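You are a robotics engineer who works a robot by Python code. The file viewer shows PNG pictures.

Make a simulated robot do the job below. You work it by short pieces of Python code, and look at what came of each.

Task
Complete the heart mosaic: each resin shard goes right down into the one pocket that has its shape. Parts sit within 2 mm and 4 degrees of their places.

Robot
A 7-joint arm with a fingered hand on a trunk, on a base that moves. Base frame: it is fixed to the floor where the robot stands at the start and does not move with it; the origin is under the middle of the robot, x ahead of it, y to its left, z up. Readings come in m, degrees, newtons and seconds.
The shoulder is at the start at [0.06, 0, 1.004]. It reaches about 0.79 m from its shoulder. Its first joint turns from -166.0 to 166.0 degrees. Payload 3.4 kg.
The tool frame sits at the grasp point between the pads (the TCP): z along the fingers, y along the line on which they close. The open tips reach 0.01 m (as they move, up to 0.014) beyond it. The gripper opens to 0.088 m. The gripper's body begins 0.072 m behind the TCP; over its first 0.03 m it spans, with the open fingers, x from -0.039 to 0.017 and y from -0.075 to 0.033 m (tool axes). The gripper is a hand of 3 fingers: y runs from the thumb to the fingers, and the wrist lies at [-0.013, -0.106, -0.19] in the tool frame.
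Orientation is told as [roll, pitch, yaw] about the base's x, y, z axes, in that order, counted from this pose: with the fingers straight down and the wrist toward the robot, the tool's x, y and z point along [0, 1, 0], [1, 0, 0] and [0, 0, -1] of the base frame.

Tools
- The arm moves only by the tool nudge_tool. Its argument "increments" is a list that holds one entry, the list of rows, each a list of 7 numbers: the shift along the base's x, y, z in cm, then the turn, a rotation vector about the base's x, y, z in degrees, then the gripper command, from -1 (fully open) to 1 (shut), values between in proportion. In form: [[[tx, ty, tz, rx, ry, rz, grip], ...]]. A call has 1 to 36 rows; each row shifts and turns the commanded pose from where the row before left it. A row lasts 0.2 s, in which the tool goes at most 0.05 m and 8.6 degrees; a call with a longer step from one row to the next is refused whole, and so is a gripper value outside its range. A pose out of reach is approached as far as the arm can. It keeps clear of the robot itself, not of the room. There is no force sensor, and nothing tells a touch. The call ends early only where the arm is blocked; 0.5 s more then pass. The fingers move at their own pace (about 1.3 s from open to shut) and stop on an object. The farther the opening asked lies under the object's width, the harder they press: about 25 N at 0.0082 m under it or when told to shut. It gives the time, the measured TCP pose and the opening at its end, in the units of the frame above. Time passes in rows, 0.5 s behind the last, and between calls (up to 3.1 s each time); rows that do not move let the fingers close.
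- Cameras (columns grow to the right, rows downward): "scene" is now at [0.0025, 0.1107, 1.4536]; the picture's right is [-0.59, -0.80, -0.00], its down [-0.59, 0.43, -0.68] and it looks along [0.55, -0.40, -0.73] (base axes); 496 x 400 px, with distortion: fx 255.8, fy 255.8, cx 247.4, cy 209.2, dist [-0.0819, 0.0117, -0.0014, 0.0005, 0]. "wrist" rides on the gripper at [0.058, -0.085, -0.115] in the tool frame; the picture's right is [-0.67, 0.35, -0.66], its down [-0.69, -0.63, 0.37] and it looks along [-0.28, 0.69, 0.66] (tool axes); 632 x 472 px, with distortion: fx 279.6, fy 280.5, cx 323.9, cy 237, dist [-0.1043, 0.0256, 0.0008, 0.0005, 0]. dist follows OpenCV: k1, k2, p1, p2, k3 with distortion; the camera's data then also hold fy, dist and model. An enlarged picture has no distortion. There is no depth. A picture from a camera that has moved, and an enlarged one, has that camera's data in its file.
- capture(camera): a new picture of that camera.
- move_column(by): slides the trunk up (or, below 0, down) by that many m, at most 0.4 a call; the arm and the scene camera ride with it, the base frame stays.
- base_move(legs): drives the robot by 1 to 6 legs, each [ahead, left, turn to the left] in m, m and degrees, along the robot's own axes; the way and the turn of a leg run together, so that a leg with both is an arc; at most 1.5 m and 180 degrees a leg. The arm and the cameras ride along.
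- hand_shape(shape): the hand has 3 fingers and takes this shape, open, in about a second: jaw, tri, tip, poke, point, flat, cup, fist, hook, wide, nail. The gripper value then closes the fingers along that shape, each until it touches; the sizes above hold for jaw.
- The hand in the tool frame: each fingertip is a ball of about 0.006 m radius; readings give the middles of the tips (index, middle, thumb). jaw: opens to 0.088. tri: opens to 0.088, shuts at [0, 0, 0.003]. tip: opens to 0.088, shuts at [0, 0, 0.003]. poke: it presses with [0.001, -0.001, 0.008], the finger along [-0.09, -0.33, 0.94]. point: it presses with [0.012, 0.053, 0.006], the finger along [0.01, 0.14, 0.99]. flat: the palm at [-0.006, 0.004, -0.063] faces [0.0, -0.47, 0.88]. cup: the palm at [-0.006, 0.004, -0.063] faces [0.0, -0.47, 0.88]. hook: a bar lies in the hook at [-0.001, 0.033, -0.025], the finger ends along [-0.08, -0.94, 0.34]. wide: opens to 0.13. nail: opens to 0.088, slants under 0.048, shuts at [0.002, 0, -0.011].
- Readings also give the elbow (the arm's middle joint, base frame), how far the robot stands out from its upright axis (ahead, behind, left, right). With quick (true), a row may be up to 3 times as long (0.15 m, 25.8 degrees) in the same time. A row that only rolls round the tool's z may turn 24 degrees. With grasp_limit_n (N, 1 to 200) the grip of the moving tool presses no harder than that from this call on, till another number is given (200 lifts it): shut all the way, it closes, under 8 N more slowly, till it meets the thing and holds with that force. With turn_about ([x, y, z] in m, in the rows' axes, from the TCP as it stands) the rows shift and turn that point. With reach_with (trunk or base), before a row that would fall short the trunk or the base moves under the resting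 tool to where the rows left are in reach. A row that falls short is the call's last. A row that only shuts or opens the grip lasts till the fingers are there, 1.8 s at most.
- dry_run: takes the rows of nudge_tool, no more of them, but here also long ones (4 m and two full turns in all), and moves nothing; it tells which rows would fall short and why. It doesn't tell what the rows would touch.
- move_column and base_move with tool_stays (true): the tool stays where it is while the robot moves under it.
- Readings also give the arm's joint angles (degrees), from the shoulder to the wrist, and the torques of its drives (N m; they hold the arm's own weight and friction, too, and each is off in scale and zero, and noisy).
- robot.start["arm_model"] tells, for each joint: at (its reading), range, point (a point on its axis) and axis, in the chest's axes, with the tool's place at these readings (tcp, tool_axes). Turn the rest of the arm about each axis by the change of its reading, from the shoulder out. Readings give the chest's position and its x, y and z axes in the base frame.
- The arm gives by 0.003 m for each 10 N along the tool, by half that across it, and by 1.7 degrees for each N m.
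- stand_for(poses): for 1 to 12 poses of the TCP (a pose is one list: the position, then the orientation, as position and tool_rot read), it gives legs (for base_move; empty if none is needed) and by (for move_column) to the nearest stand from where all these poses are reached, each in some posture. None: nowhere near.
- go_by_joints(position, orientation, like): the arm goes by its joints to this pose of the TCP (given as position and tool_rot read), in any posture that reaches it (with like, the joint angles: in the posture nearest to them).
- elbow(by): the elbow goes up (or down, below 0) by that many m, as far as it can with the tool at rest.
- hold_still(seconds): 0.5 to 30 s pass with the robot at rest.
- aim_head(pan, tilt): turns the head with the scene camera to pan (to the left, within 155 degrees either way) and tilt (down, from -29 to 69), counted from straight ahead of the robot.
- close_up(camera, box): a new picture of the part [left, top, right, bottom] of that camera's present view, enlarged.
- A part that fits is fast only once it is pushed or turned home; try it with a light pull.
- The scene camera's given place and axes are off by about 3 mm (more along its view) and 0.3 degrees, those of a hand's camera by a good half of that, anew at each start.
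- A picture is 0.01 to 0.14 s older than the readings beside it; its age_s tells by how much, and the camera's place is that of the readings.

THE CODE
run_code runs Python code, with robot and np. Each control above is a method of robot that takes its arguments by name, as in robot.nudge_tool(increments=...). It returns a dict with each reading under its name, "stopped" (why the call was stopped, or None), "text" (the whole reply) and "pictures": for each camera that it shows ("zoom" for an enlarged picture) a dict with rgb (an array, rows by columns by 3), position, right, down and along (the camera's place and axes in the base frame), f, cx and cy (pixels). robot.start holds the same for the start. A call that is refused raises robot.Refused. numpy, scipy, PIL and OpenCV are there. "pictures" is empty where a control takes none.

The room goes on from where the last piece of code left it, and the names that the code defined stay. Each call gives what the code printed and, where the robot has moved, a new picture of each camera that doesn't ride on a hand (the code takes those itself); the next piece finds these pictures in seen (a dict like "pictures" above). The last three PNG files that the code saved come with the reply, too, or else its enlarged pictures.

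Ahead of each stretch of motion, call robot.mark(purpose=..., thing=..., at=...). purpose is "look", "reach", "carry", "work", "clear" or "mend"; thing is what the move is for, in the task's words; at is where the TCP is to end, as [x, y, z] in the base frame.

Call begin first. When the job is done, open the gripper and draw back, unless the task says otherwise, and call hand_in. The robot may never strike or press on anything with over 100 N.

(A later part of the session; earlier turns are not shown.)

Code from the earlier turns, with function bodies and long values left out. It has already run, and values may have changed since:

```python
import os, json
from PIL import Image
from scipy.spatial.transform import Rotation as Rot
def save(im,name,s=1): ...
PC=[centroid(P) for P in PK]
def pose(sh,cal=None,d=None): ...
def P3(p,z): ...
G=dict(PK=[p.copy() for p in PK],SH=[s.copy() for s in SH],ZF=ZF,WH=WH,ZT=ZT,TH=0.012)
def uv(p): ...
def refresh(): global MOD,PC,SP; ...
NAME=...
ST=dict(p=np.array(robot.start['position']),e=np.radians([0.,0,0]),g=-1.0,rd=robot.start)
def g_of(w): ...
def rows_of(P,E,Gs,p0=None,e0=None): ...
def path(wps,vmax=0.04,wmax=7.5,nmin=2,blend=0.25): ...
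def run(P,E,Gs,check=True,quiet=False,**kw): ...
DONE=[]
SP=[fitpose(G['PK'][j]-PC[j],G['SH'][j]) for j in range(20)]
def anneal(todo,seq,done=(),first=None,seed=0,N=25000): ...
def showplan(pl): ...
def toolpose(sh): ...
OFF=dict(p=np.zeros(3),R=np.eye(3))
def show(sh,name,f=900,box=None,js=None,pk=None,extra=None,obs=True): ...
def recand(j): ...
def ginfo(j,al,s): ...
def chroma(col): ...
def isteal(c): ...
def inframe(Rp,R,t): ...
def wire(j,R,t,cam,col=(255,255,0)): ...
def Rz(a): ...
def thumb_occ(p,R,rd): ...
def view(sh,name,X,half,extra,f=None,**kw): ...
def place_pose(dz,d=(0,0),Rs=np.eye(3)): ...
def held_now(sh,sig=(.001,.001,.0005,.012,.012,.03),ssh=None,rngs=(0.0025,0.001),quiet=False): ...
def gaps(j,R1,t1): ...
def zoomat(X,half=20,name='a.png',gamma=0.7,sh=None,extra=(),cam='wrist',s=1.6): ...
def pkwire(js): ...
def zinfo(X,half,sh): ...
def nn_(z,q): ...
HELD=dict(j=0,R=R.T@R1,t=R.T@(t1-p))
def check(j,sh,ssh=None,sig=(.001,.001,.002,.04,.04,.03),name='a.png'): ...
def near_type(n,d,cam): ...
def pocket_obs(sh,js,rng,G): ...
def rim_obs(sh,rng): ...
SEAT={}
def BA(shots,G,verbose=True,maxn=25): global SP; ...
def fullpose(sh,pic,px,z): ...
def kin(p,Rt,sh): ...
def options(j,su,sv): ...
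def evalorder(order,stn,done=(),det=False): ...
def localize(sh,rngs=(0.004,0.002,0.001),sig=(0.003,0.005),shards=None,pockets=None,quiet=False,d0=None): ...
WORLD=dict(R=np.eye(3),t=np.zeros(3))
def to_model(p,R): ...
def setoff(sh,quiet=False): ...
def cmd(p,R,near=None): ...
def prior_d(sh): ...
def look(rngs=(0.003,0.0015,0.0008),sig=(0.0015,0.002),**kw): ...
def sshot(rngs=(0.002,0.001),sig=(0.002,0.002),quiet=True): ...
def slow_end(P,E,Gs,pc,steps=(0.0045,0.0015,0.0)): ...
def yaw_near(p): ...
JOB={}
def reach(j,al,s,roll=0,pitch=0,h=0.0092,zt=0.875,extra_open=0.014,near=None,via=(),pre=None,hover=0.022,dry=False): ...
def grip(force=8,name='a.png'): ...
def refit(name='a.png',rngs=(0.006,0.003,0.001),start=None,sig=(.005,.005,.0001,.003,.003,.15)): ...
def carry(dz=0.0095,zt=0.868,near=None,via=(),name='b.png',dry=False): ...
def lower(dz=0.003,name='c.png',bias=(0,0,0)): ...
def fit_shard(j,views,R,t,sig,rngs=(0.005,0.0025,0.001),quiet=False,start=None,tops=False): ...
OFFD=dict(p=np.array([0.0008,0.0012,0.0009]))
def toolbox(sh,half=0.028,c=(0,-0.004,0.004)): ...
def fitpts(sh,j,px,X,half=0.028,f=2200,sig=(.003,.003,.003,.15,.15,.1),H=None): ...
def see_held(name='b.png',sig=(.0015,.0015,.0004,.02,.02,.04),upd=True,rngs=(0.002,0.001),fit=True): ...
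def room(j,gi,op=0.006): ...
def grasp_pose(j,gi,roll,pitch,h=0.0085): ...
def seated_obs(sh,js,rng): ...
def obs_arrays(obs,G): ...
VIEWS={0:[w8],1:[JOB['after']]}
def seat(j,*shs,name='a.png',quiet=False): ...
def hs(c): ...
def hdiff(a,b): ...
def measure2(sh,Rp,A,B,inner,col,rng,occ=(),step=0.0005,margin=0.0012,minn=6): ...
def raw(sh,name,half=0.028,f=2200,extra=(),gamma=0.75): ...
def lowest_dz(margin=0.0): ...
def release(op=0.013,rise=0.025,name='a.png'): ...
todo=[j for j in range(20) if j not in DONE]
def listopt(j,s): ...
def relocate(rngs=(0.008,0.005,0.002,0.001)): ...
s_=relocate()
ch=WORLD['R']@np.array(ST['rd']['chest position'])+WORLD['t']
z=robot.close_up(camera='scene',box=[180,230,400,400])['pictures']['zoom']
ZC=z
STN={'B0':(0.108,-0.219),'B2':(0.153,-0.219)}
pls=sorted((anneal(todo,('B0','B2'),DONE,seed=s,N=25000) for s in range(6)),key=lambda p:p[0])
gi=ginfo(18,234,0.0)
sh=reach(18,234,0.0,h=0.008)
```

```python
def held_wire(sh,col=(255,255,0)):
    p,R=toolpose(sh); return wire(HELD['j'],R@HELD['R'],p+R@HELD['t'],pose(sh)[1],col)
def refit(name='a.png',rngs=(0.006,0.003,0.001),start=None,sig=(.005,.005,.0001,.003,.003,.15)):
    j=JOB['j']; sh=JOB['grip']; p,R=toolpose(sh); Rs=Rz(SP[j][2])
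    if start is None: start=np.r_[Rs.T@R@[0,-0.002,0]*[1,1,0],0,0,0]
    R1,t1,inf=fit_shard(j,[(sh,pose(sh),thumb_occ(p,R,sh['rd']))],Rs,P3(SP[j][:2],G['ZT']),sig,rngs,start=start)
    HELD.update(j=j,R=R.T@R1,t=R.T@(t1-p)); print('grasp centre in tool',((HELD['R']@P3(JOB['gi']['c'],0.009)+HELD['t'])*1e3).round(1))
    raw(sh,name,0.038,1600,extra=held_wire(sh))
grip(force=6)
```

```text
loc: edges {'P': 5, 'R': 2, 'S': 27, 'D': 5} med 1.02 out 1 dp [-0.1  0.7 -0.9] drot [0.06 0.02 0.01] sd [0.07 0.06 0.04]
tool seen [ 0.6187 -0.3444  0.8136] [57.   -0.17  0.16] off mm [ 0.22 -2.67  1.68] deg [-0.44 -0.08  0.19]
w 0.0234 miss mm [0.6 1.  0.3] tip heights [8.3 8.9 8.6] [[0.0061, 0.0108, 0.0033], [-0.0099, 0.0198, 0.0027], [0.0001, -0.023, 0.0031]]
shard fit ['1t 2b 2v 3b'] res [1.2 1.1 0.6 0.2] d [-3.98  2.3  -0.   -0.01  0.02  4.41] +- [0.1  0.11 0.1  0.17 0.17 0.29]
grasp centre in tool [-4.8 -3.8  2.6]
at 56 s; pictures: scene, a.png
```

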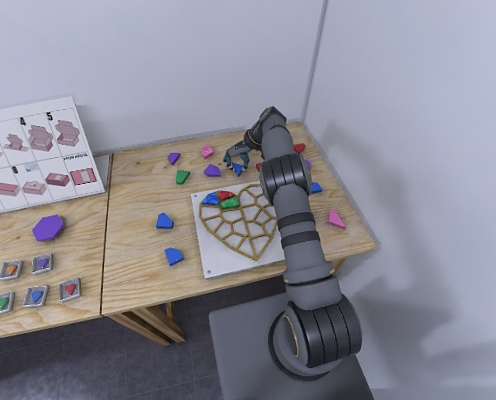

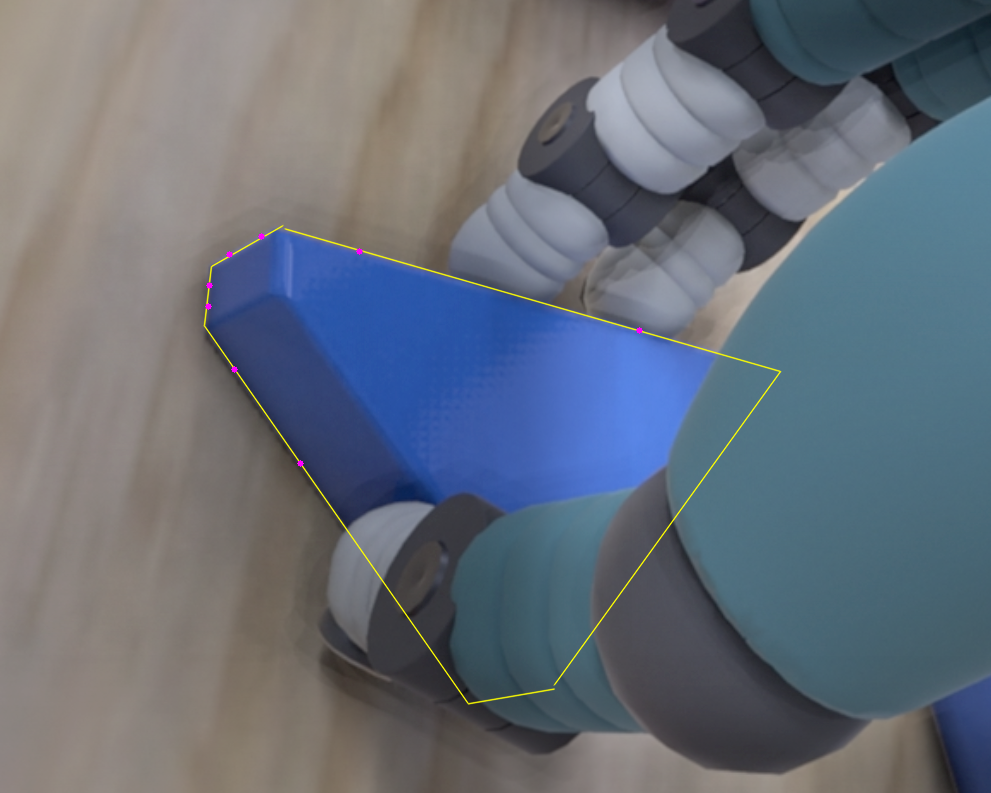

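```python
sh=look(); JOB['grip']=sh; refit(); r=robot.capture(camera='wrist'); print(r['text'])
```

```text
loc: edges {'P': 6, 'R': 4, 'S': 28, 'D': 5} med 1.08 out 2 dp [-0.1  0.6 -0.8] drot [0.07 0.04 0.02] sd [0.07 0.06 0.04]
shard fit ['1t 2b 2v 3b'] res [1.2 1.1 0.6 0.1] d [-3.99  2.3  -0.   -0.01  0.02  4.41] +- [0.1  0.11 0.1  0.17 0.17 0.29]
grasp centre in tool [-4.8 -3.8  2.7]
taken
at 56 s; pictures: a.png
```

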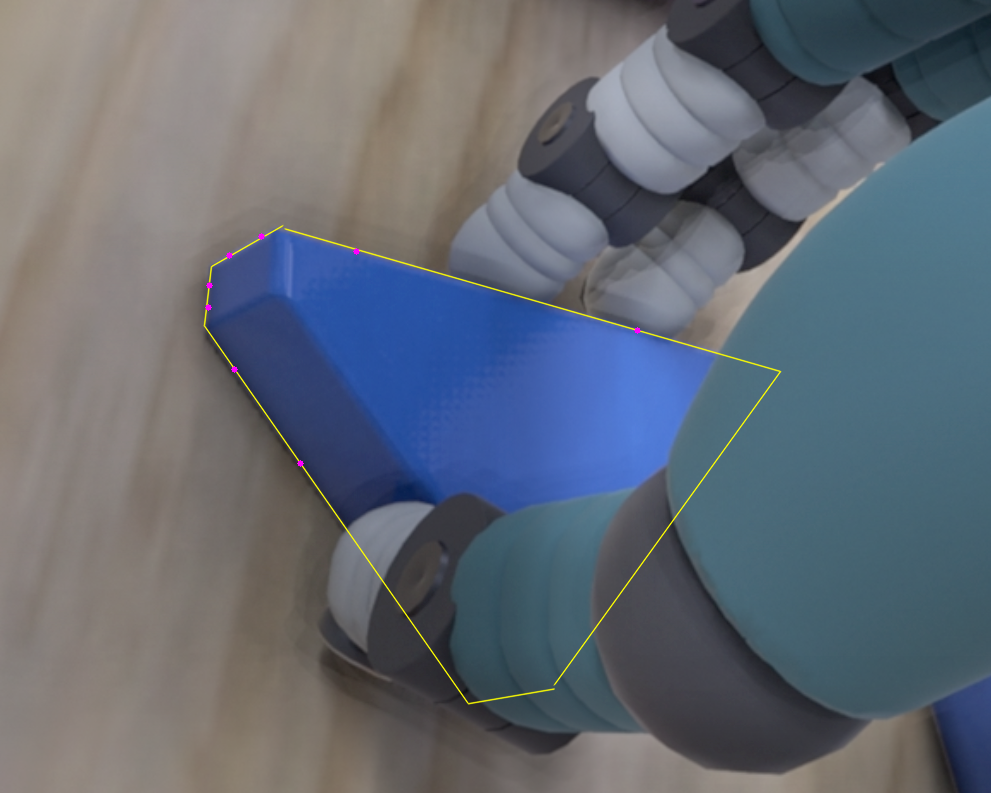

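```python
def carry(dz=0.0095,zt=0.868,near=None,via=(),name='b.png',dry=False,wmax=7.8):
    j=HELD['j']; OFF['p']=OFFD['p'].copy(); OFF['R']=np.eye(3)
    pp,Rp_=place_pose(dz); pc,ec=cmd(pp,Rp_,yaw_near(pp) if near is None else near); p0=ST['p'].copy(); dirv=(pc-p0)*[1,1,0]; L=np.linalg.norm(dirv); dirv/=L
    w=[(P3(p0,0.845),ST['e'],1),(P3(p0+dirv*0.025,zt),ST['e']+(ec-ST['e'])*min(0.1,0.15/max(abs(ec[0]-ST['e'][0]),1e-3)),1)]+[(np.array(p),np.array(e),1) for p,e in via]+[(P3(pc-dirv*0.008,zt),ec,1),(pc+[0,0,0.009],ec,1)]
    P,E,Gs=slow_end(*path(w,vmax=0.035,wmax=wmax),pc); print('yaw %.0f -> %.0f'%(np.degrees(ST['e'][0]),np.degrees(ec[0])),len(P),'rows')
    if dry: print(robot.dry_run(increments=[rows_of(P,E,Gs)])['text']); return
    robot.mark(purpose='carry',thing=NAME[j]+' shard',at=cmd(*place_pose(0.003))[0].round(4).tolist())
    run(P,E,Gs,quiet=True); print('q',ST['rd']['joint angles'],'elbow',ST['rd']['elbow'],'trunk',ST['rd']['trunk travel left (down, up)']); return see_held(name,sig=(.0015,.0015,.0006,.035,.035,.04),rngs=(0.003,0.0015,0.001))
def see_held(name='b.png',sig=(.0015,.0015,.0004,.02,.02,.04),upd=True,rngs=(0.002,0.001),scene=True):
    sh=look(); p,R=setoff(sh); j=HELD['j']; R1,t1=R@HELD['R'],p+R@HELD['t']; JOB['H0']=dict(HELD)
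    print('as held: mm',((t1-P3(PC[j],G['ZF']))*1e3).round(2),'deg',np.degrees(Rot.from_matrix(R1).as_rotvec()).round(2))
    ex=wire(j,R1,t1,pose(sh)[1],(0,255,255)); s_=sshot() if scene else None
    R1,t1,p,R=held_now(sh,sig=sig,rngs=rngs,ssh=s_); ex+=wire(j,R1,t1,pose(sh)[1])
    JOB.update(last=sh,slast=s_,pose=(R1,t1))
    if upd: HELD.update(R=R.T@R1,t=R.T@(t1-p))
    T=p+np.array(ST['rd']['fingertips'])@R.T; print('w',ST['rd']['grip_width'],'tips over floor',((T[:,2]-G['ZF'])*1e3).round(1))
    if name:
        raw(sh,name,0.038,1500,extra=ex+[e for e in pkwire([j]) if e[2]==(255,0,0)])
        if s_ is not None and len(s_.get('hobs',[])): view(s_,'s_'+name,t1,0.04,wire(j,R1,t1,pose(s_)[1]),f=5500,obs=False)
    return sh
OFFD['p']=np.array([0.0003,-0.002,0.001])
sh=carry(dz=0.0105)
```

```text
yaw 57 -> -130 31 rows
q [-94.5, 80.8, -91.0, 121.1, 44.8, 87.8, 93.5] elbow [0.1319, 0.0134, 1.0471] trunk [-0.476, 0.114]
loc: edges {'P': 45, 'R': 6, 'S': 12, 'D': 0} med 0.89 out 7 dp [-0.1  1.4 -0.2] drot [-0.01 -0.05 -0.03] sd [0.05 0.04 0.03]
tool seen [ 0.3344 -0.2427  0.8376] [-130.09    0.01    0.19] off mm [-0.38 -1.9   1.5 ] deg [-0.09 -0.12  0.2 ]
as held: mm [-0.67  0.08 10.98] deg [-0.09 -0.12  0.2 ]
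shard fit ['1t 2b 2v 3b', '0b 0v 1t 1v 3t'] res [0.2 0.7 2.2 0.8 1.6 1.2 0.6 1.4 0.2] d [-1.23  1.22 -0.77  1.07 -1.62 -3.03] +- [0.16 0.14 0.17 0.83 0.8  0.25]
shard to pocket mm [-1.91  1.29 10.21] deg [ 0.98 -1.74 -2.83] gaps [-3.05  0.02  3.09  0.67]
w 0.0217 tips over floor [18.3 19.1 20.4]
at 63 s; pictures: scene, b.png, s_b.png
```

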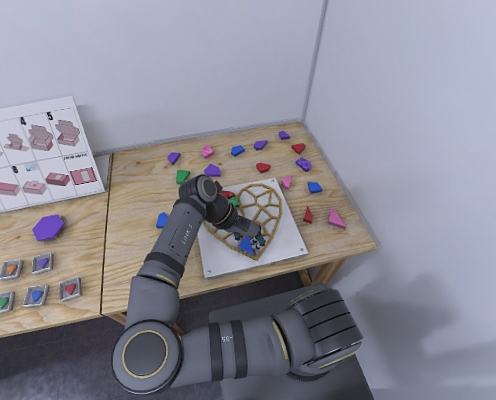

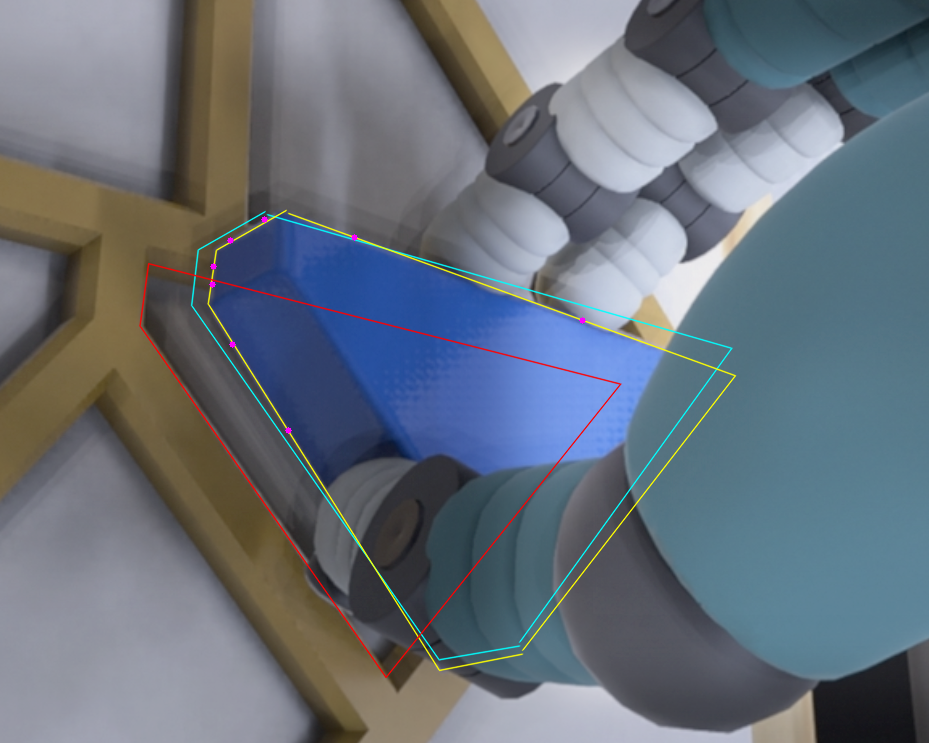

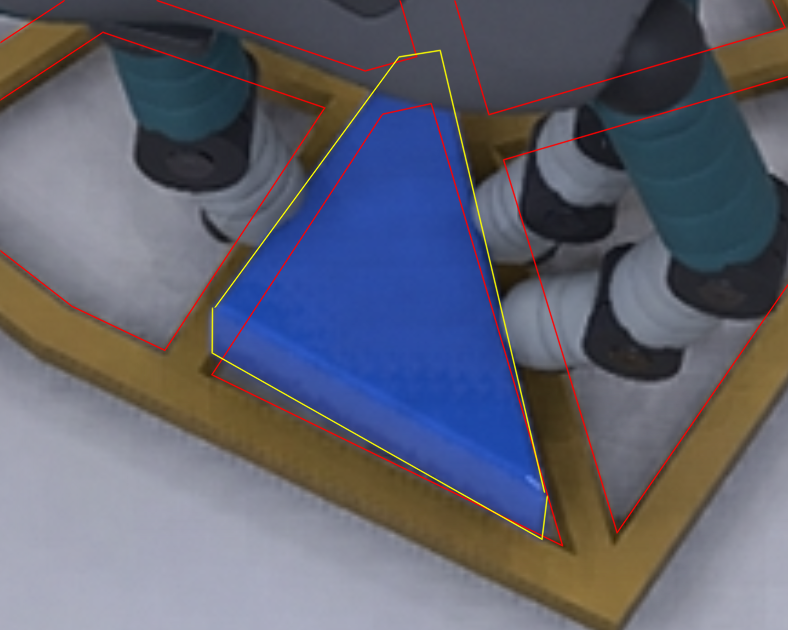

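```python
def lower(dz=0.003,name='c.png',bias=(0,0,0),fr=(0.62,0.22,0)):
    pp,Rp_=place_pose(dz); pc,ec=cmd(pp+np.array(bias),Rp_); p0=ST['p'].copy()
    run([P3(pc,pc[2]+f*(p0[2]-pc[2])) for f in fr],[ec]*len(fr),[1]*len(fr),quiet=True); return see_held(name,upd=False)
dz=lowest_dz(-0.0005); sh=lower(dz,fr=(0.8,0.4,0.1,0))
```

```text
tips over shard foot [8.3 9.5 9.5] lowest dz [1.8 0.6 1.6]
loc: edges {'P': 45, 'R': 6, 'S': 12, 'D': 0} med 0.91 out 7 dp [-0.5 -0.8  0.7] drot [-0.    0.13 -0.04] sd [0.05 0.04 0.03]
tool seen [ 0.3359 -0.2438  0.8305] [-127.52   -0.82   -1.26] off mm [-1.38 -2.07  1.59] deg [ 0.28 -0.29 -0.07]
as held: mm [-0.94 -0.07  3.12] deg [ 0.38 -0.17 -0.27]
shard fit ['1t 2v', '0b 0v 1t 1v 3t'] res [0.8 0.6 2.1 1.1 0.7 0.9 0.4] d [ 0.02 -0.03 -0.12  0.14  0.23  0.27] +- [0.17 0.12 0.18 0.81 0.68 0.23]
shard to pocket mm [-0.92 -0.1   3.  ] deg [0.51 0.06 0.  ] gaps [0.17 0.32 1.48 1.43]
w 0.0217 tips over floor [11.4 12.5 12.7]
at 64 s; pictures: scene, c.png, s_c.png
```

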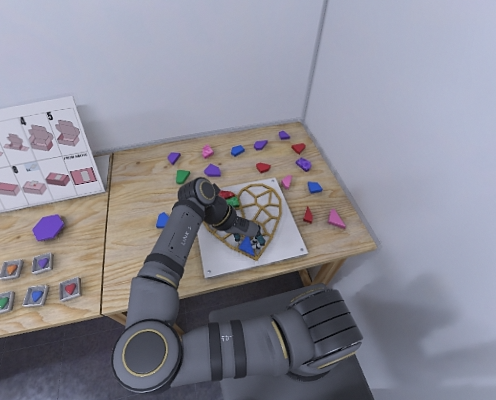

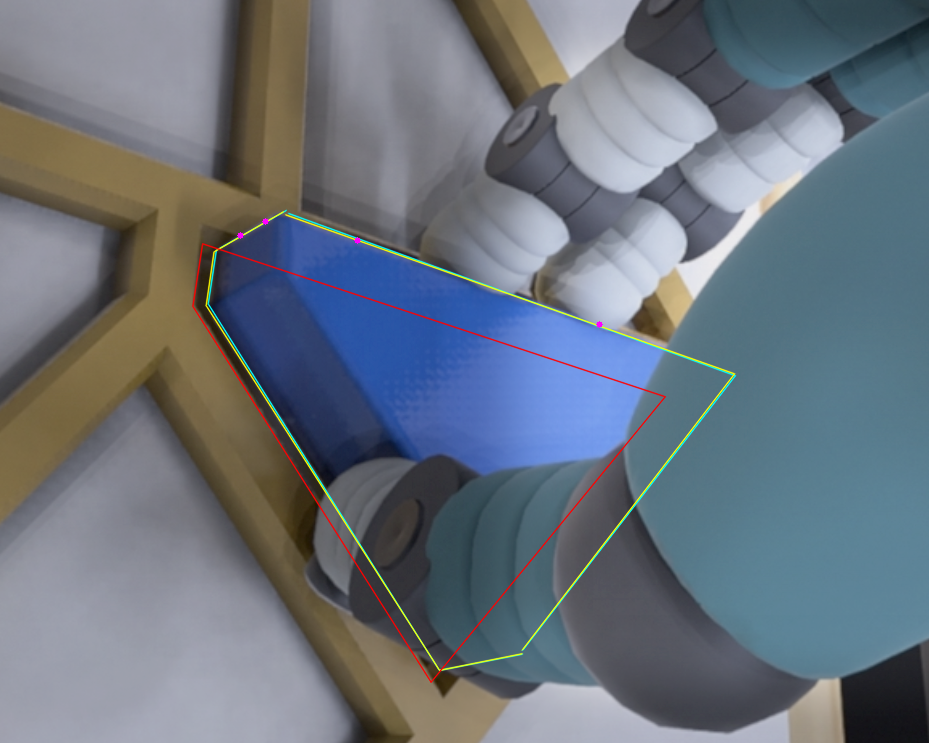

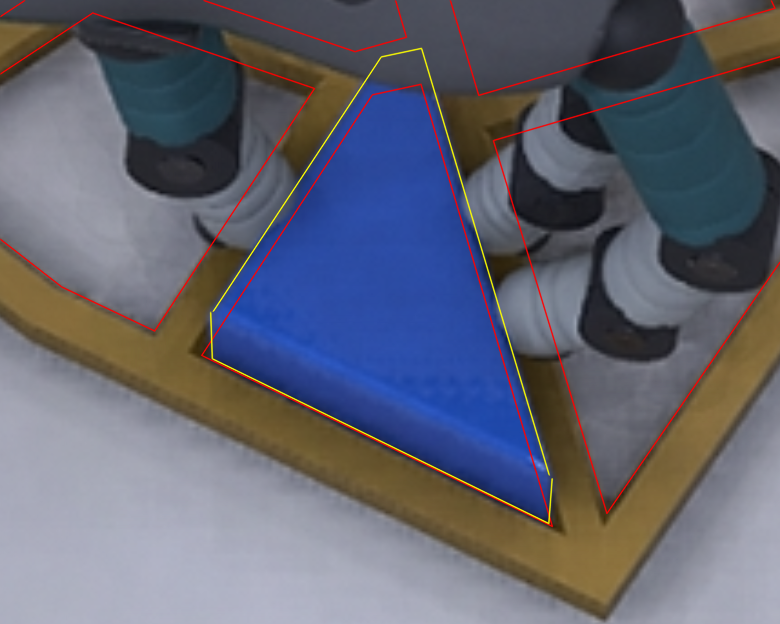

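```python
def open_w(op=0.006):
    T=np.array(ST['rd']['fingertips']); return 2*max(T[0,1]-0.0055,T[1,1]-0.0058,-T[2,1]-0.0062)+op
def release(op=0.006,rise=0.025,name='a.png'):
    j=HELD['j']; robot.mark(purpose='clear',thing=NAME[j]+' shard',at=(ST['p']+[0,0,rise]).round(4).tolist())
    p0=ST['p'].copy(); e0=ST['e'].copy(); g=g_of(open_w(op))
    run([p0,p0+[0,0,0.004],p0+[0,0,0.6*rise],p0+[0,0,rise]],[e0]*4,[g]*4,quiet=True); DONE.append(j)
    sh=look(); setoff(sh); JOB['after']=sh; s_=sshot(); JOB['safter']=s_; seat(j,s_,sh,name=name)
    view(s_,'b.png',P3(PC[j],G['ZF']+0.008),0.05,wire(j,np.eye(3),P3(PC[j],G['ZF']+G['Z0']),pose(s_)[1]),f=4500,obs=False)
release()
for al,s in ((303,0.002),(306,0.0),(309,-0.004)):
    gi=ginfo(16,al,s); print(gi['angs'],gi['e']); room(16,gi)
```

```text
loc: edges {'P': 51, 'R': 6, 'S': 14, 'D': 0} med 0.9 out 7 dp [ 0.2 -1.3  0.2] drot [-0.09 -0.07 -0.05] sd [0.05 0.05 0.03]
tool seen [ 0.3366 -0.2435  0.8551] [-127.54   -0.84   -1.26] off mm [-0.68 -1.81  1.24] deg [ 0.29 -0.29 -0.08]
shard fit ['0v 1t 2t 3t', '0t 0v 1t 2v'] res [0.3 0.6 0.6 0.8 0.2 0.7 0.2 1. ] d [-0.86  0.01  0.18  0.91  0.44 -0.3 ] +- [0.1  0.18 0.19 1.11 0.53 0.17]
seat 18 corner heights [ 0.5  0.4 -0.3 -0.2] +-0.2 | flat fit [-0.84 -0.12] -0.3 deg edges 8 res med 0.8 max 1.0 min gap 0.06
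[-10.   9.   9.] [6.  6.9 9.3]
tip centres to seated shards ['28.5(18)', '32.4(18)', '18.4(18)'] | to things on the table ['51', '75', '89']
[-13.   6.   6.] [2.7 7.6 8.6]
tip centres to seated shards ['25.5(18)', '31.6(18)', '17.7(18)'] | to things on the table ['53', '75', '89']
[-3.  3.  3.] [ 1.3 10.4  6. ]
tip centres to seated shards ['20.5(18)', '28.9(18)', '15.1(18)'] | to things on the table ['55', '78', '90']
at 67 s; pictures: scene, a.png, b.png
```

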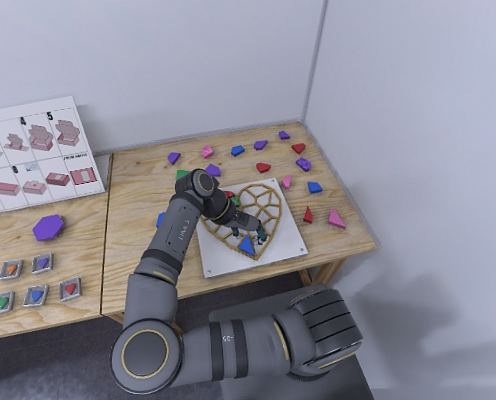

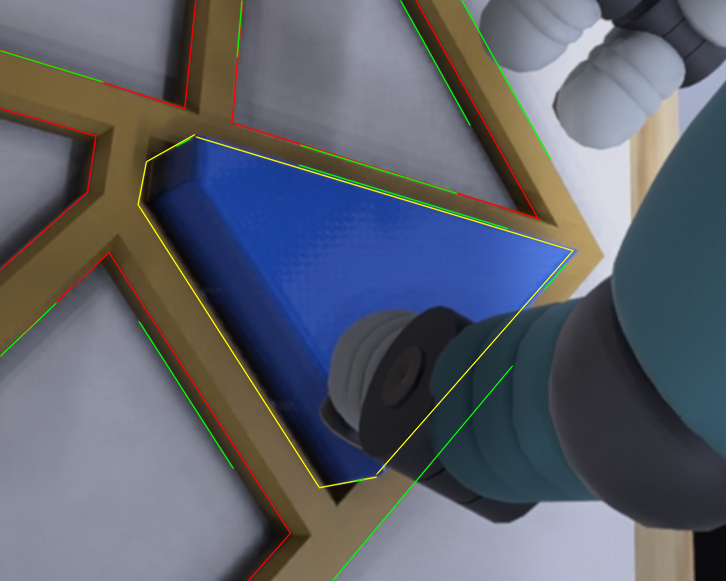

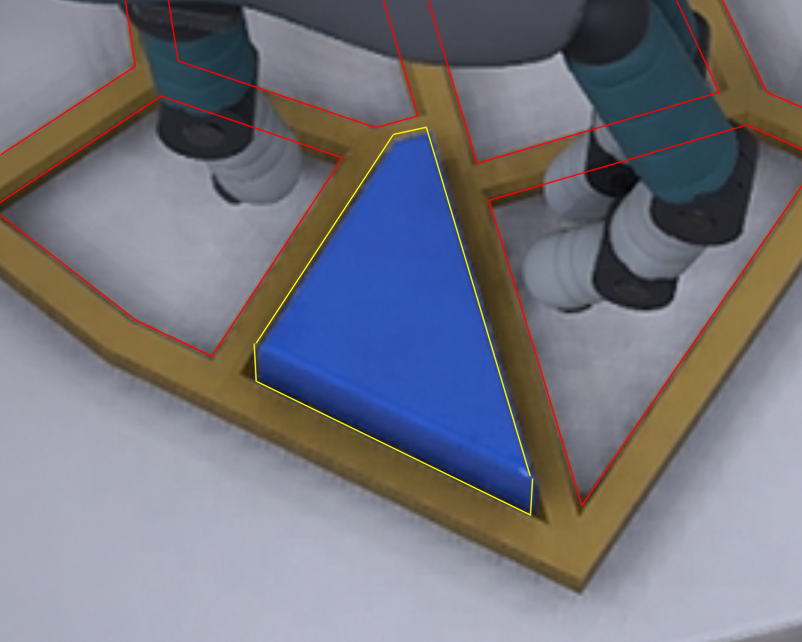

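```python
def combo(names,out,h=560):
    ims=[Image.open(n).convert('RGB') for n in names if os.path.exists(n)]; ims=[i.resize((int(i.width*h/i.height),h),Image.LANCZOS) for i in ims]
    W_=Image.new('RGB',(sum(i.width for i in ims),h)); x=0
    for i in ims: W_.paste(i,(x,0)); x+=i.width
    for n in names:
        if os.path.exists(n): os.remove(n)
    W_.save(out)
def pick(j,al,s,roll=0,pitch=0,h=0.008,force=6,**kw):
    room(j,ginfo(j,al,s)); sh=reach(j,al,s,roll,pitch,h,**kw)
    view(sh,'t1.png',toolpose(sh)[0]-[0,0,0.015],0.05,[],f=1000)
    ok=len(sh['obs'])>=8 and np.abs(OFF['p']).max()<0.007 and len(sh.get('hobs',[]))>=3
    if ok: grip(force,'t2.png')
    else: print('NOT gripping')
    combo(['t1.png','t2.png'],'a.png'); print('elbow',ST['rd']['elbow'])
for al,s in ((193,0.0),(190,0.0),(193,-0.003),(193,0.003)):
    gi=ginfo(19,al,s); print(al,s,gi['angs'],gi['e'],gi['w'])
OFFD['p']=np.array([0.0,-0.002,0.0013])
pick(19,193,0.0)
```

```text
193 0.0 [-21.  17.  17.] [ 8.3 33.1 22.5] 0.034957550048828126
190 0.0 [-18.  20.  20.] [ 9.7 34.1 21.2] 0.03495167541503906
193 -0.003 [-21.  17.  17.] [ 5.1 34.  19.3] 0.03704678344726564
193 0.003 [-21.  17.  17.] [11.5 29.9 25.6] 0.032868316650390625
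tip centres to seated shards ['13.6(18)', '39.7(18)', '28.9(18)'] | to things on the table ['34', '96', '101']
grasp 19 w 35.0 [-21.  17.  17.] [ 8.3 33.1 22.5] skew -4.3
yaw -127 -> -116
loc: edges {'P': 0, 'R': 0, 'S': 13, 'D': 0} med 1.45 out 1 dp [ 0.6 -2.  -1. ] drot [ 0.11  0.06 -0.16] sd [0.22 0.29 0.15]
tool seen [ 0.2995 -0.5218  0.8352] [-115.56   -0.15    0.42] off mm [-1.2  -3.9   1.16] deg [ 0.45 -0.05  0.1 ]
q [-48.0, 64.8, -84.8, 124.5, 44.5, 42.7, 46.0] trunk [-0.476, 0.114]
shard fit ['0b 1t 2t 3b 3v'] res [0.6 1.9 4.2 0.8 0.1] d [ 0.32 -0.04  0.05  0.01  0.   -0.22] +- [0.09 0.06 0.1  0.06 0.06 0.24]
loc: edges {'P': 0, 'R': 0, 'S': 8, 'D': 0} med 0.9 out 1 dp [-0.1 -1.2  0.9] drot [-0.01  0.09  0.08] sd [0.21 0.26 0.17]
tool seen [ 0.3014 -0.5201  0.8134] [-115.4     0.01   -0.32] off mm [-0.57 -4.08  1.19] deg [0.15 0.09 0.37]
w 0.0315 miss mm [ 0.6 -0.2  0. ] tip heights [7.5 7.8 7.8] [[0.005, 0.0154, 0.004], [-0.0091, 0.0222, 0.0037], [0.0001, -0.0276, 0.0034]]
shard fit ['0b 2t 3b 3v'] res [0.9 4.4 0.2 0.3] d [ 1.13  0.34  0.01 -0.01  0.01  0.97] +- [0.17 0.08 0.1  0.17 0.17 0.48]
grasp centre in tool [-0.8 -4.2  2.3]
elbow [0.2788, -0.1276, 1.101]
at 72 s; pictures: scene, a.png
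```

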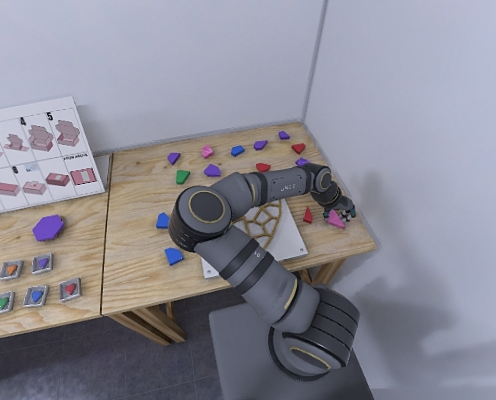

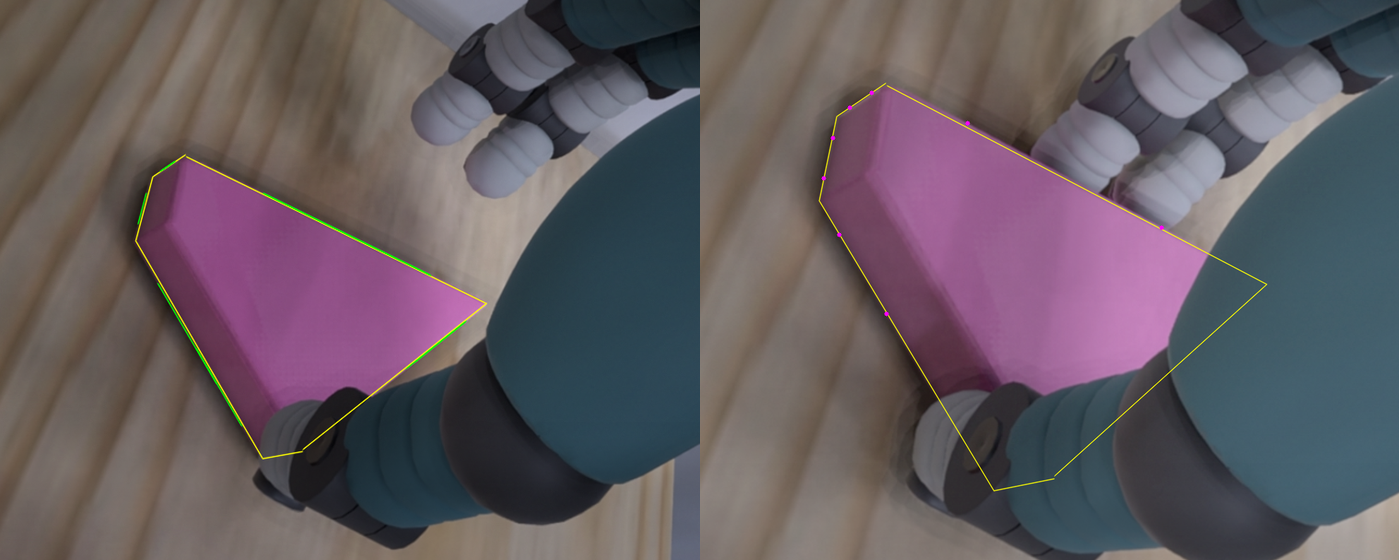

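```python
def hover(dz=0.0105,**kw):
    sh=carry(dz=dz,name='t1.png',**kw); combo(['t1.png','s_t1.png'],'a.png'); return sh
def down(dz=None,**kw):
    dz=lowest_dz(-0.0005) if dz is None else dz; kw.setdefault('fr',(0.75,0.35,0.08,0))
    sh=lower(dz,name='t1.png',**kw); combo(['t1.png','s_t1.png'],'b.png'); return sh
def letgo(**kw):
    release(name='t1.png',**kw); os.rename('b.png','t2.png'); combo(['t1.png','t2.png'],'c.png',480)
OFFD['p']=np.array([-0.0006,-0.002,0.0014])
sh=hover(near=np.radians(-120))
```

```text
yaw -116 -> -168 14 rows
q [-75.6, 78.0, -88.1, 115.3, 46.9, 99.9, 115.4] elbow [0.2049, -0.0274, 1.059] trunk [-0.476, 0.114]
loc: edges {'P': 19, 'R': 4, 'S': 5, 'D': 1} med 0.98 out 4 dp [-1.3 -0.6  0.4] drot [-0.03  0.03 -0.11] sd [0.11 0.09 0.07]
tool seen [ 0.3251 -0.2787  0.8365] [-167.59   -0.05    0.05] off mm [-0.97 -2.89  1.07] deg [ 0.13 -0.34  0.12]
as held: mm [-0.3  -0.86 10.18] deg [ 0.13 -0.34  0.12]
shard fit ['0b 2t 3b 3v', '0t 1b 1v 2b'] res [2.1 9.1 1.7 1.1 0.9 2.4 0.4 0.9] d [-0.76  0.53 -0.23 -1.28  2.71  0.31] +- [0.19 0.14 0.23 0.91 1.27 0.27]
shard to pocket mm [-1.06 -0.33  9.94] deg [-1.15  2.37  0.43] gaps [ 1.43  1.05 -0.74  0.83]
w 0.0302 tips over floor [19.4 18.3 19.7]
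at 75 s; pictures: scene, a.png
```

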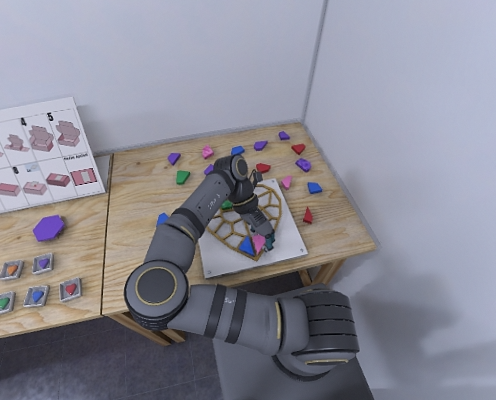

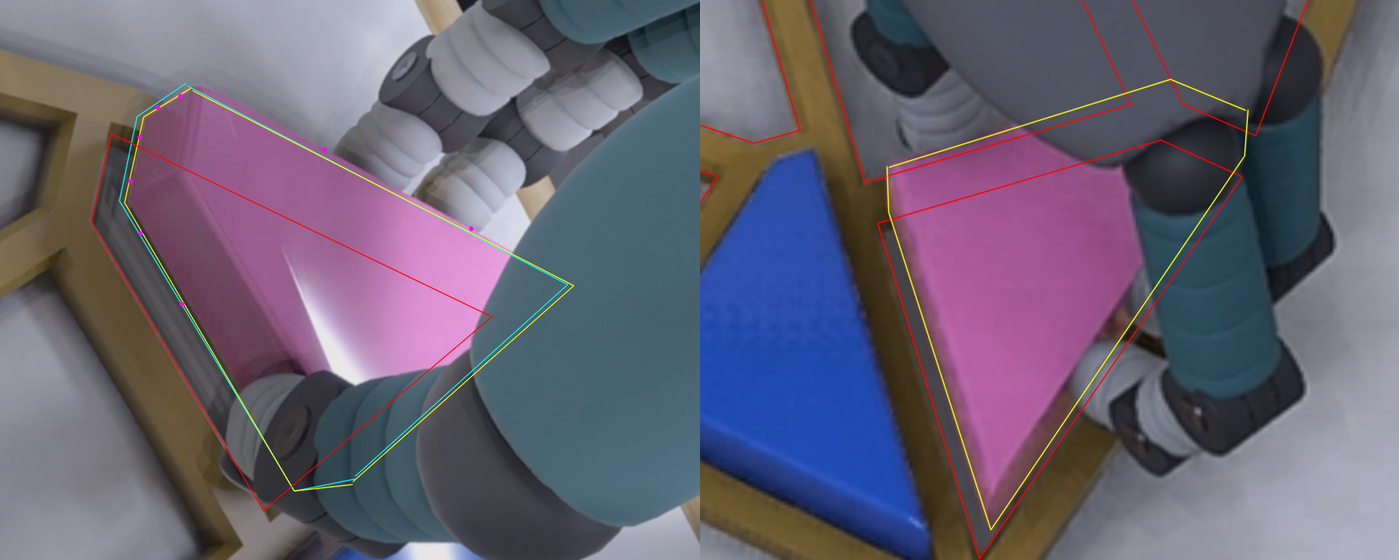

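```python
HELD.update(JOB['H0']); s_=JOB['slast']; p,R=toolpose(sh)
R1,t1,inf=fit_shard(19,[(sh,pose(sh),thumb_occ(p,R,sh['rd'])),(s_,pose(s_),[])],R@HELD['R'],p+R@HELD['t'],(.003,.003,.003,.1,.1,.1),(0.003,0.0025,0.0021))
print('shard to pocket mm',((t1-P3(PC[19],G['ZF']))*1e3).round(2),'deg',np.degrees(Rot.from_matrix(R1).as_rotvec()).round(2))
raw(sh,'t1.png',0.034,2000,extra=wire(19,R1,t1,pose(sh)[1])); view(s_,'t2.png',t1,0.035,wire(19,R1,t1,pose(s_)[1]),f=7500,obs=True,pk=[]); combo(['t1.png','t2.png'],'a.png',760)
```

```text
shard fit ['0b 2t 3b 3v', '0t 1b 1v 2b'] res [ 0.   5.8  0.7  2.   0.8  1.4  0.7 17.6] d [-0.86  0.45  0.05 -1.35  0.93  0.41] +- [0.23 0.16 0.23 0.94 1.59 0.38]
shard to pocket mm [-1.16 -0.42 10.23] deg [-1.22  0.58  0.53]
at 75 s; pictures: a.png
```

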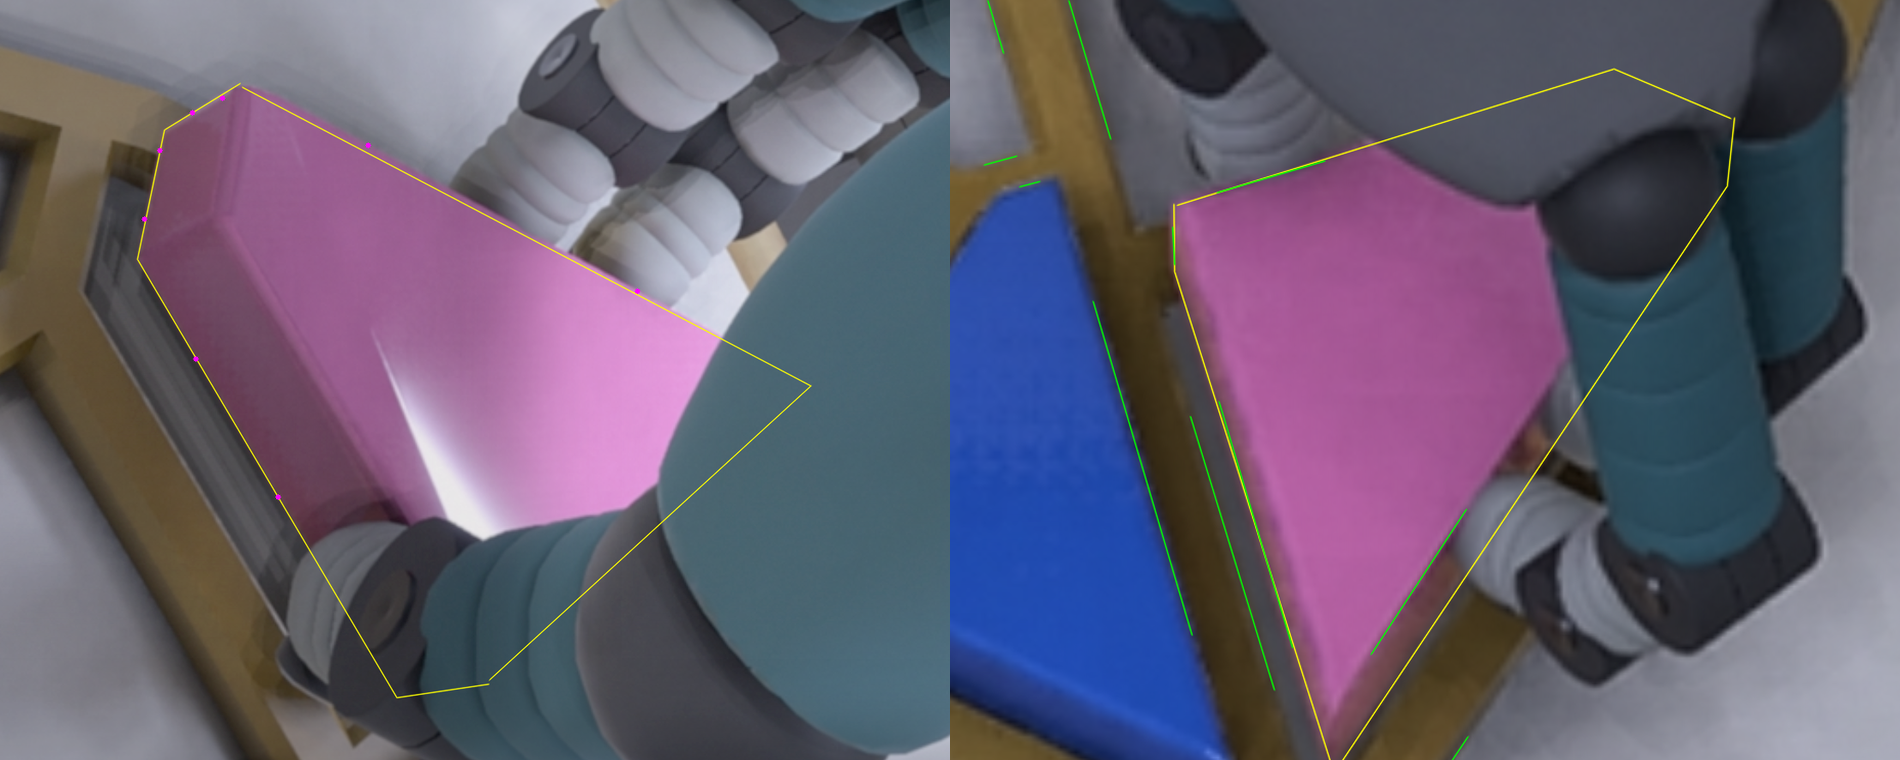

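```python
HELD.update(R=R.T@R1,t=R.T@(t1+[0,-0.0002,0]-p))
sh=down()
```

```text
tips over shard foot [8.9 7.9 9.8] lowest dz [1.3 2.2 1.4]
loc: edges {'P': 17, 'R': 5, 'S': 5, 'D': 1} med 1.02 out 3 dp [ 0.  -0.1 -0.6] drot [ 0.03 -0.02 -0.02] sd [0.1  0.08 0.06]
tool seen [ 0.326  -0.2784  0.8285] [-168.08   -0.75    0.66] off mm [-1.09 -2.96  0.35] deg [-0.28 -0.21  0.16]
as held: mm [-0.15 -0.15  2.27] deg [-0.41  0.14  0.04]
shard fit ['0b 2t 3b 3v', '0t 1b 1v 2b'] res [0.4 3.8 3.9 5.2 0.8 6.4 2.2 1.1] d [ 0.14 -0.39  0.22 -0.52 -0.27  0.59] +- [0.15 0.16 0.18 0.68 0.93 0.32]
shard to pocket mm [-0.01 -0.54  2.49] deg [-0.93 -0.13  0.64] gaps [ 0.27  0.95 -0.09  0.01]
w 0.0303 tips over floor [ 9.5 10.2 11.9]
at 76 s; pictures: scene, b.png
```

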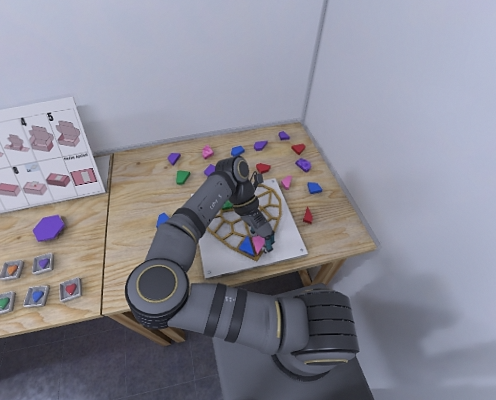

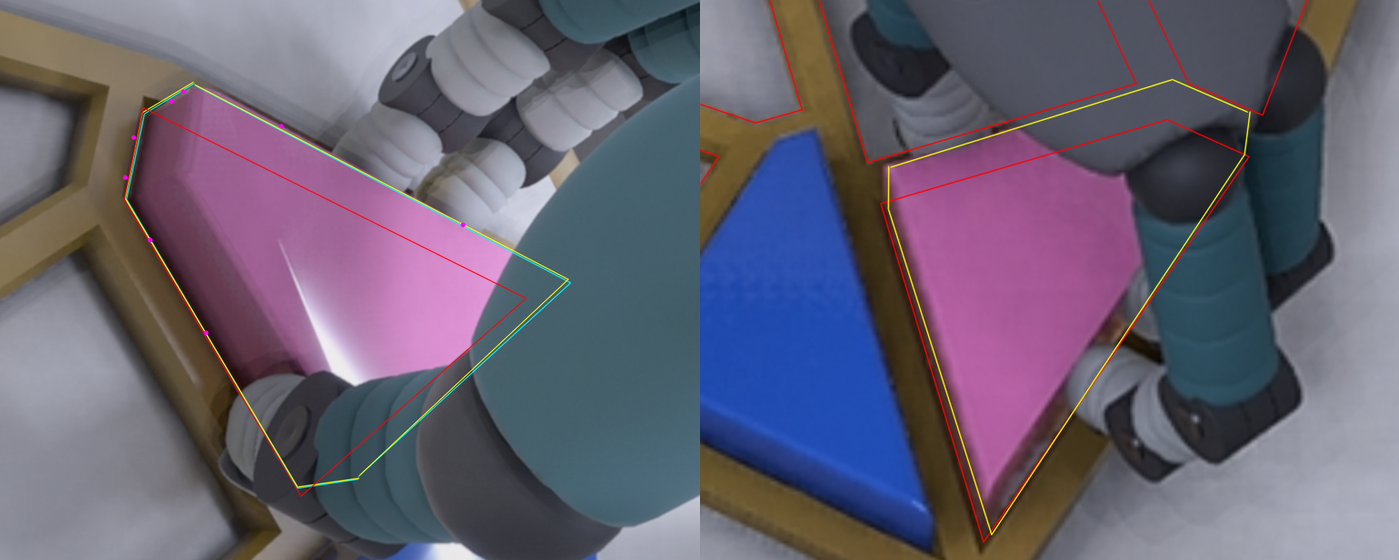

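```python
def seated_ok(j,tol=1.3):
    return SEATINFO[j]['ok']
SEATINFO={}
def seat(j,*shs,name='a.png',quiet=False,keep=4):
    VIEWS.setdefault(j,[]); VIEWS[j]+=[s for s in shs if s is not None and not any(s is v for v in VIEWS[j])]
    vs=[(s,pose(s),thumb_occ(*toolpose(s),s['rd']) if s['cam']=='wrist' else []) for s in VIEWS[j][-keep:]]; t0=P3(PC[j],G['ZF']+G['Z0'])
    R1,t1,inf=fit_shard(j,vs,np.eye(3),t0,(.0006,.0006,.002,.05,.05,.015),(0.003,0.0015,0.0008),tops=True,quiet=quiet)
    hs_=((np.c_[MOD[j],np.zeros(len(MOD[j]))]@R1.T+t1)[:,2]-t0[2])*1e3
    R2_,t2,inf2=fit_shard(j,vs,np.eye(3),t0,(.0006,.0006,.00005,.001,.001,.015),(0.002,0.0008),tops=True,quiet=True)
    SEATINFO[j]=dict(ok=bool(inf and inf2 and hs_.max()<1.5 and len(inf['r'])>=3),h=hs_)
    if inf and inf2: print('seat',j,'corner heights',hs_.round(1),'+-%.1f'%(inf['sd'][2]*1e3),'| flat fit',(inf2['x'][:2]*1e3).round(2),'%.1f deg'%np.degrees(inf2['x'][5]),'edges',len(inf2['r']),'res med %.1f max %.1f'%(np.median(inf2['r']),inf2['r'].max()),'min gap %.2f'%gaps(j,R2_,t2).min())
    SEAT[j]=(np.c_[MOD[j],np.zeros(len(MOD[j]))]@R2_.T+t2)[:,:2]; sh=VIEWS[j][-1]
    if name: view(sh,name,P3(PC[j],G['ZF']+0.008),0.04,wire(j,np.eye(3),t0,pose(sh)[1]),f=1300 if sh['cam']=='wrist' else 6000)
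letgo()
if seated_ok(19):
    OFFD['p']=np.array([-0.0008,-0.003,0.0012]); pick(16,303,0.002,roll=-4)
```

```text
loc: edges {'P': 22, 'R': 5, 'S': 5, 'D': 1} med 1.08 out 5 dp [ 0.  -1.1 -0.7] drot [-0.03  0.01 -0.1 ] sd [0.11 0.1  0.08]
tool seen [ 0.3264 -0.2786  0.8531] [-168.08   -0.78    0.69] off mm [-0.67 -3.16 -0.08] deg [-0.25 -0.23  0.16]
shard fit ['0t 1v', '1t 2t 3v'] res [0.1 0.4 0.2 0.1 0.3] d [ 0.05  0.36  0.38 -0.47  0.85 -0.1 ] +- [0.13 0.15 0.15 0.8  1.04 0.19]
seat 19 corner heights [ 0.4 -0.   0.6  0.6] +-0.2 | flat fit [0.06 0.47] -0.3 deg edges 5 res med 0.8 max 1.7 min gap -0.04
tip centres to seated shards ['28.5(18)', '32.4(18)', '18.4(18)'] | to things on the table ['51', '75', '89']
grasp 16 w 36.1 [-10.   9.   9.] [6.  6.9 9.3] skew -2.3
yaw -168 -> -103
loc: edges {'P': 0, 'R': 0, 'S': 21, 'D': 0} med 0.93 out 0 dp [-0.8 -1.9 -0.9] drot [-0.   -0.05  0.09] sd [0.18 0.19 0.11]
tool seen [ 0.4348 -0.5416  0.8347] [-103.08   -4.18    0.19] off mm [-0.02 -4.07  0.66] deg [0.23 0.13 0.28]
q [-33.7, 67.8, -74.7, 92.0, 35.2, 51.6, 52.4] trunk [-0.476, 0.114]
shard fit ['0b 2t 3t 4b'] res [0.6 0.9 0.8 9.5] d [-0.15 -0.22 -0.01  0.   -0.    0.66] +- [0.12 0.13 0.1  0.06 0.06 0.4 ]
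loc: edges {'P': 0, 'R': 0, 'S': 16, 'D': 0} med 0.76 out 0 dp [-1.5 -2.5 -1.3] drot [ 0.01  0.19 -0.06] sd [0.17 0.17 0.1 ]
tool seen [ 0.432  -0.5398  0.813 ] [-103.63   -3.83    0.2 ] off mm [-2.02 -3.42  0.46] deg [ 0.38 -0.08 -0.  ]
w 0.0337 miss mm [-2.   0.7 -0.2] tip heights [7.7 8.9 8.9] [[0.0052, 0.0196, 0.0029], [-0.0087, 0.0222, 0.0026], [0.0002, -0.0249, 0.0021]]
shard fit ['0b 2t 3t 4b 4v'] res [0.9 0.9 1.  9.6 2.4] d [ 0.05 -1.22  0.04 -0.04  0.01 -0.41] +- [0.1  0.16 0.1  0.17 0.17 0.43]
grasp centre in tool [ 1.3 -1.9  1.9]
elbow [0.3054, -0.1761, 1.0833]
at 84 s; pictures: scene, c.png, a.png
```

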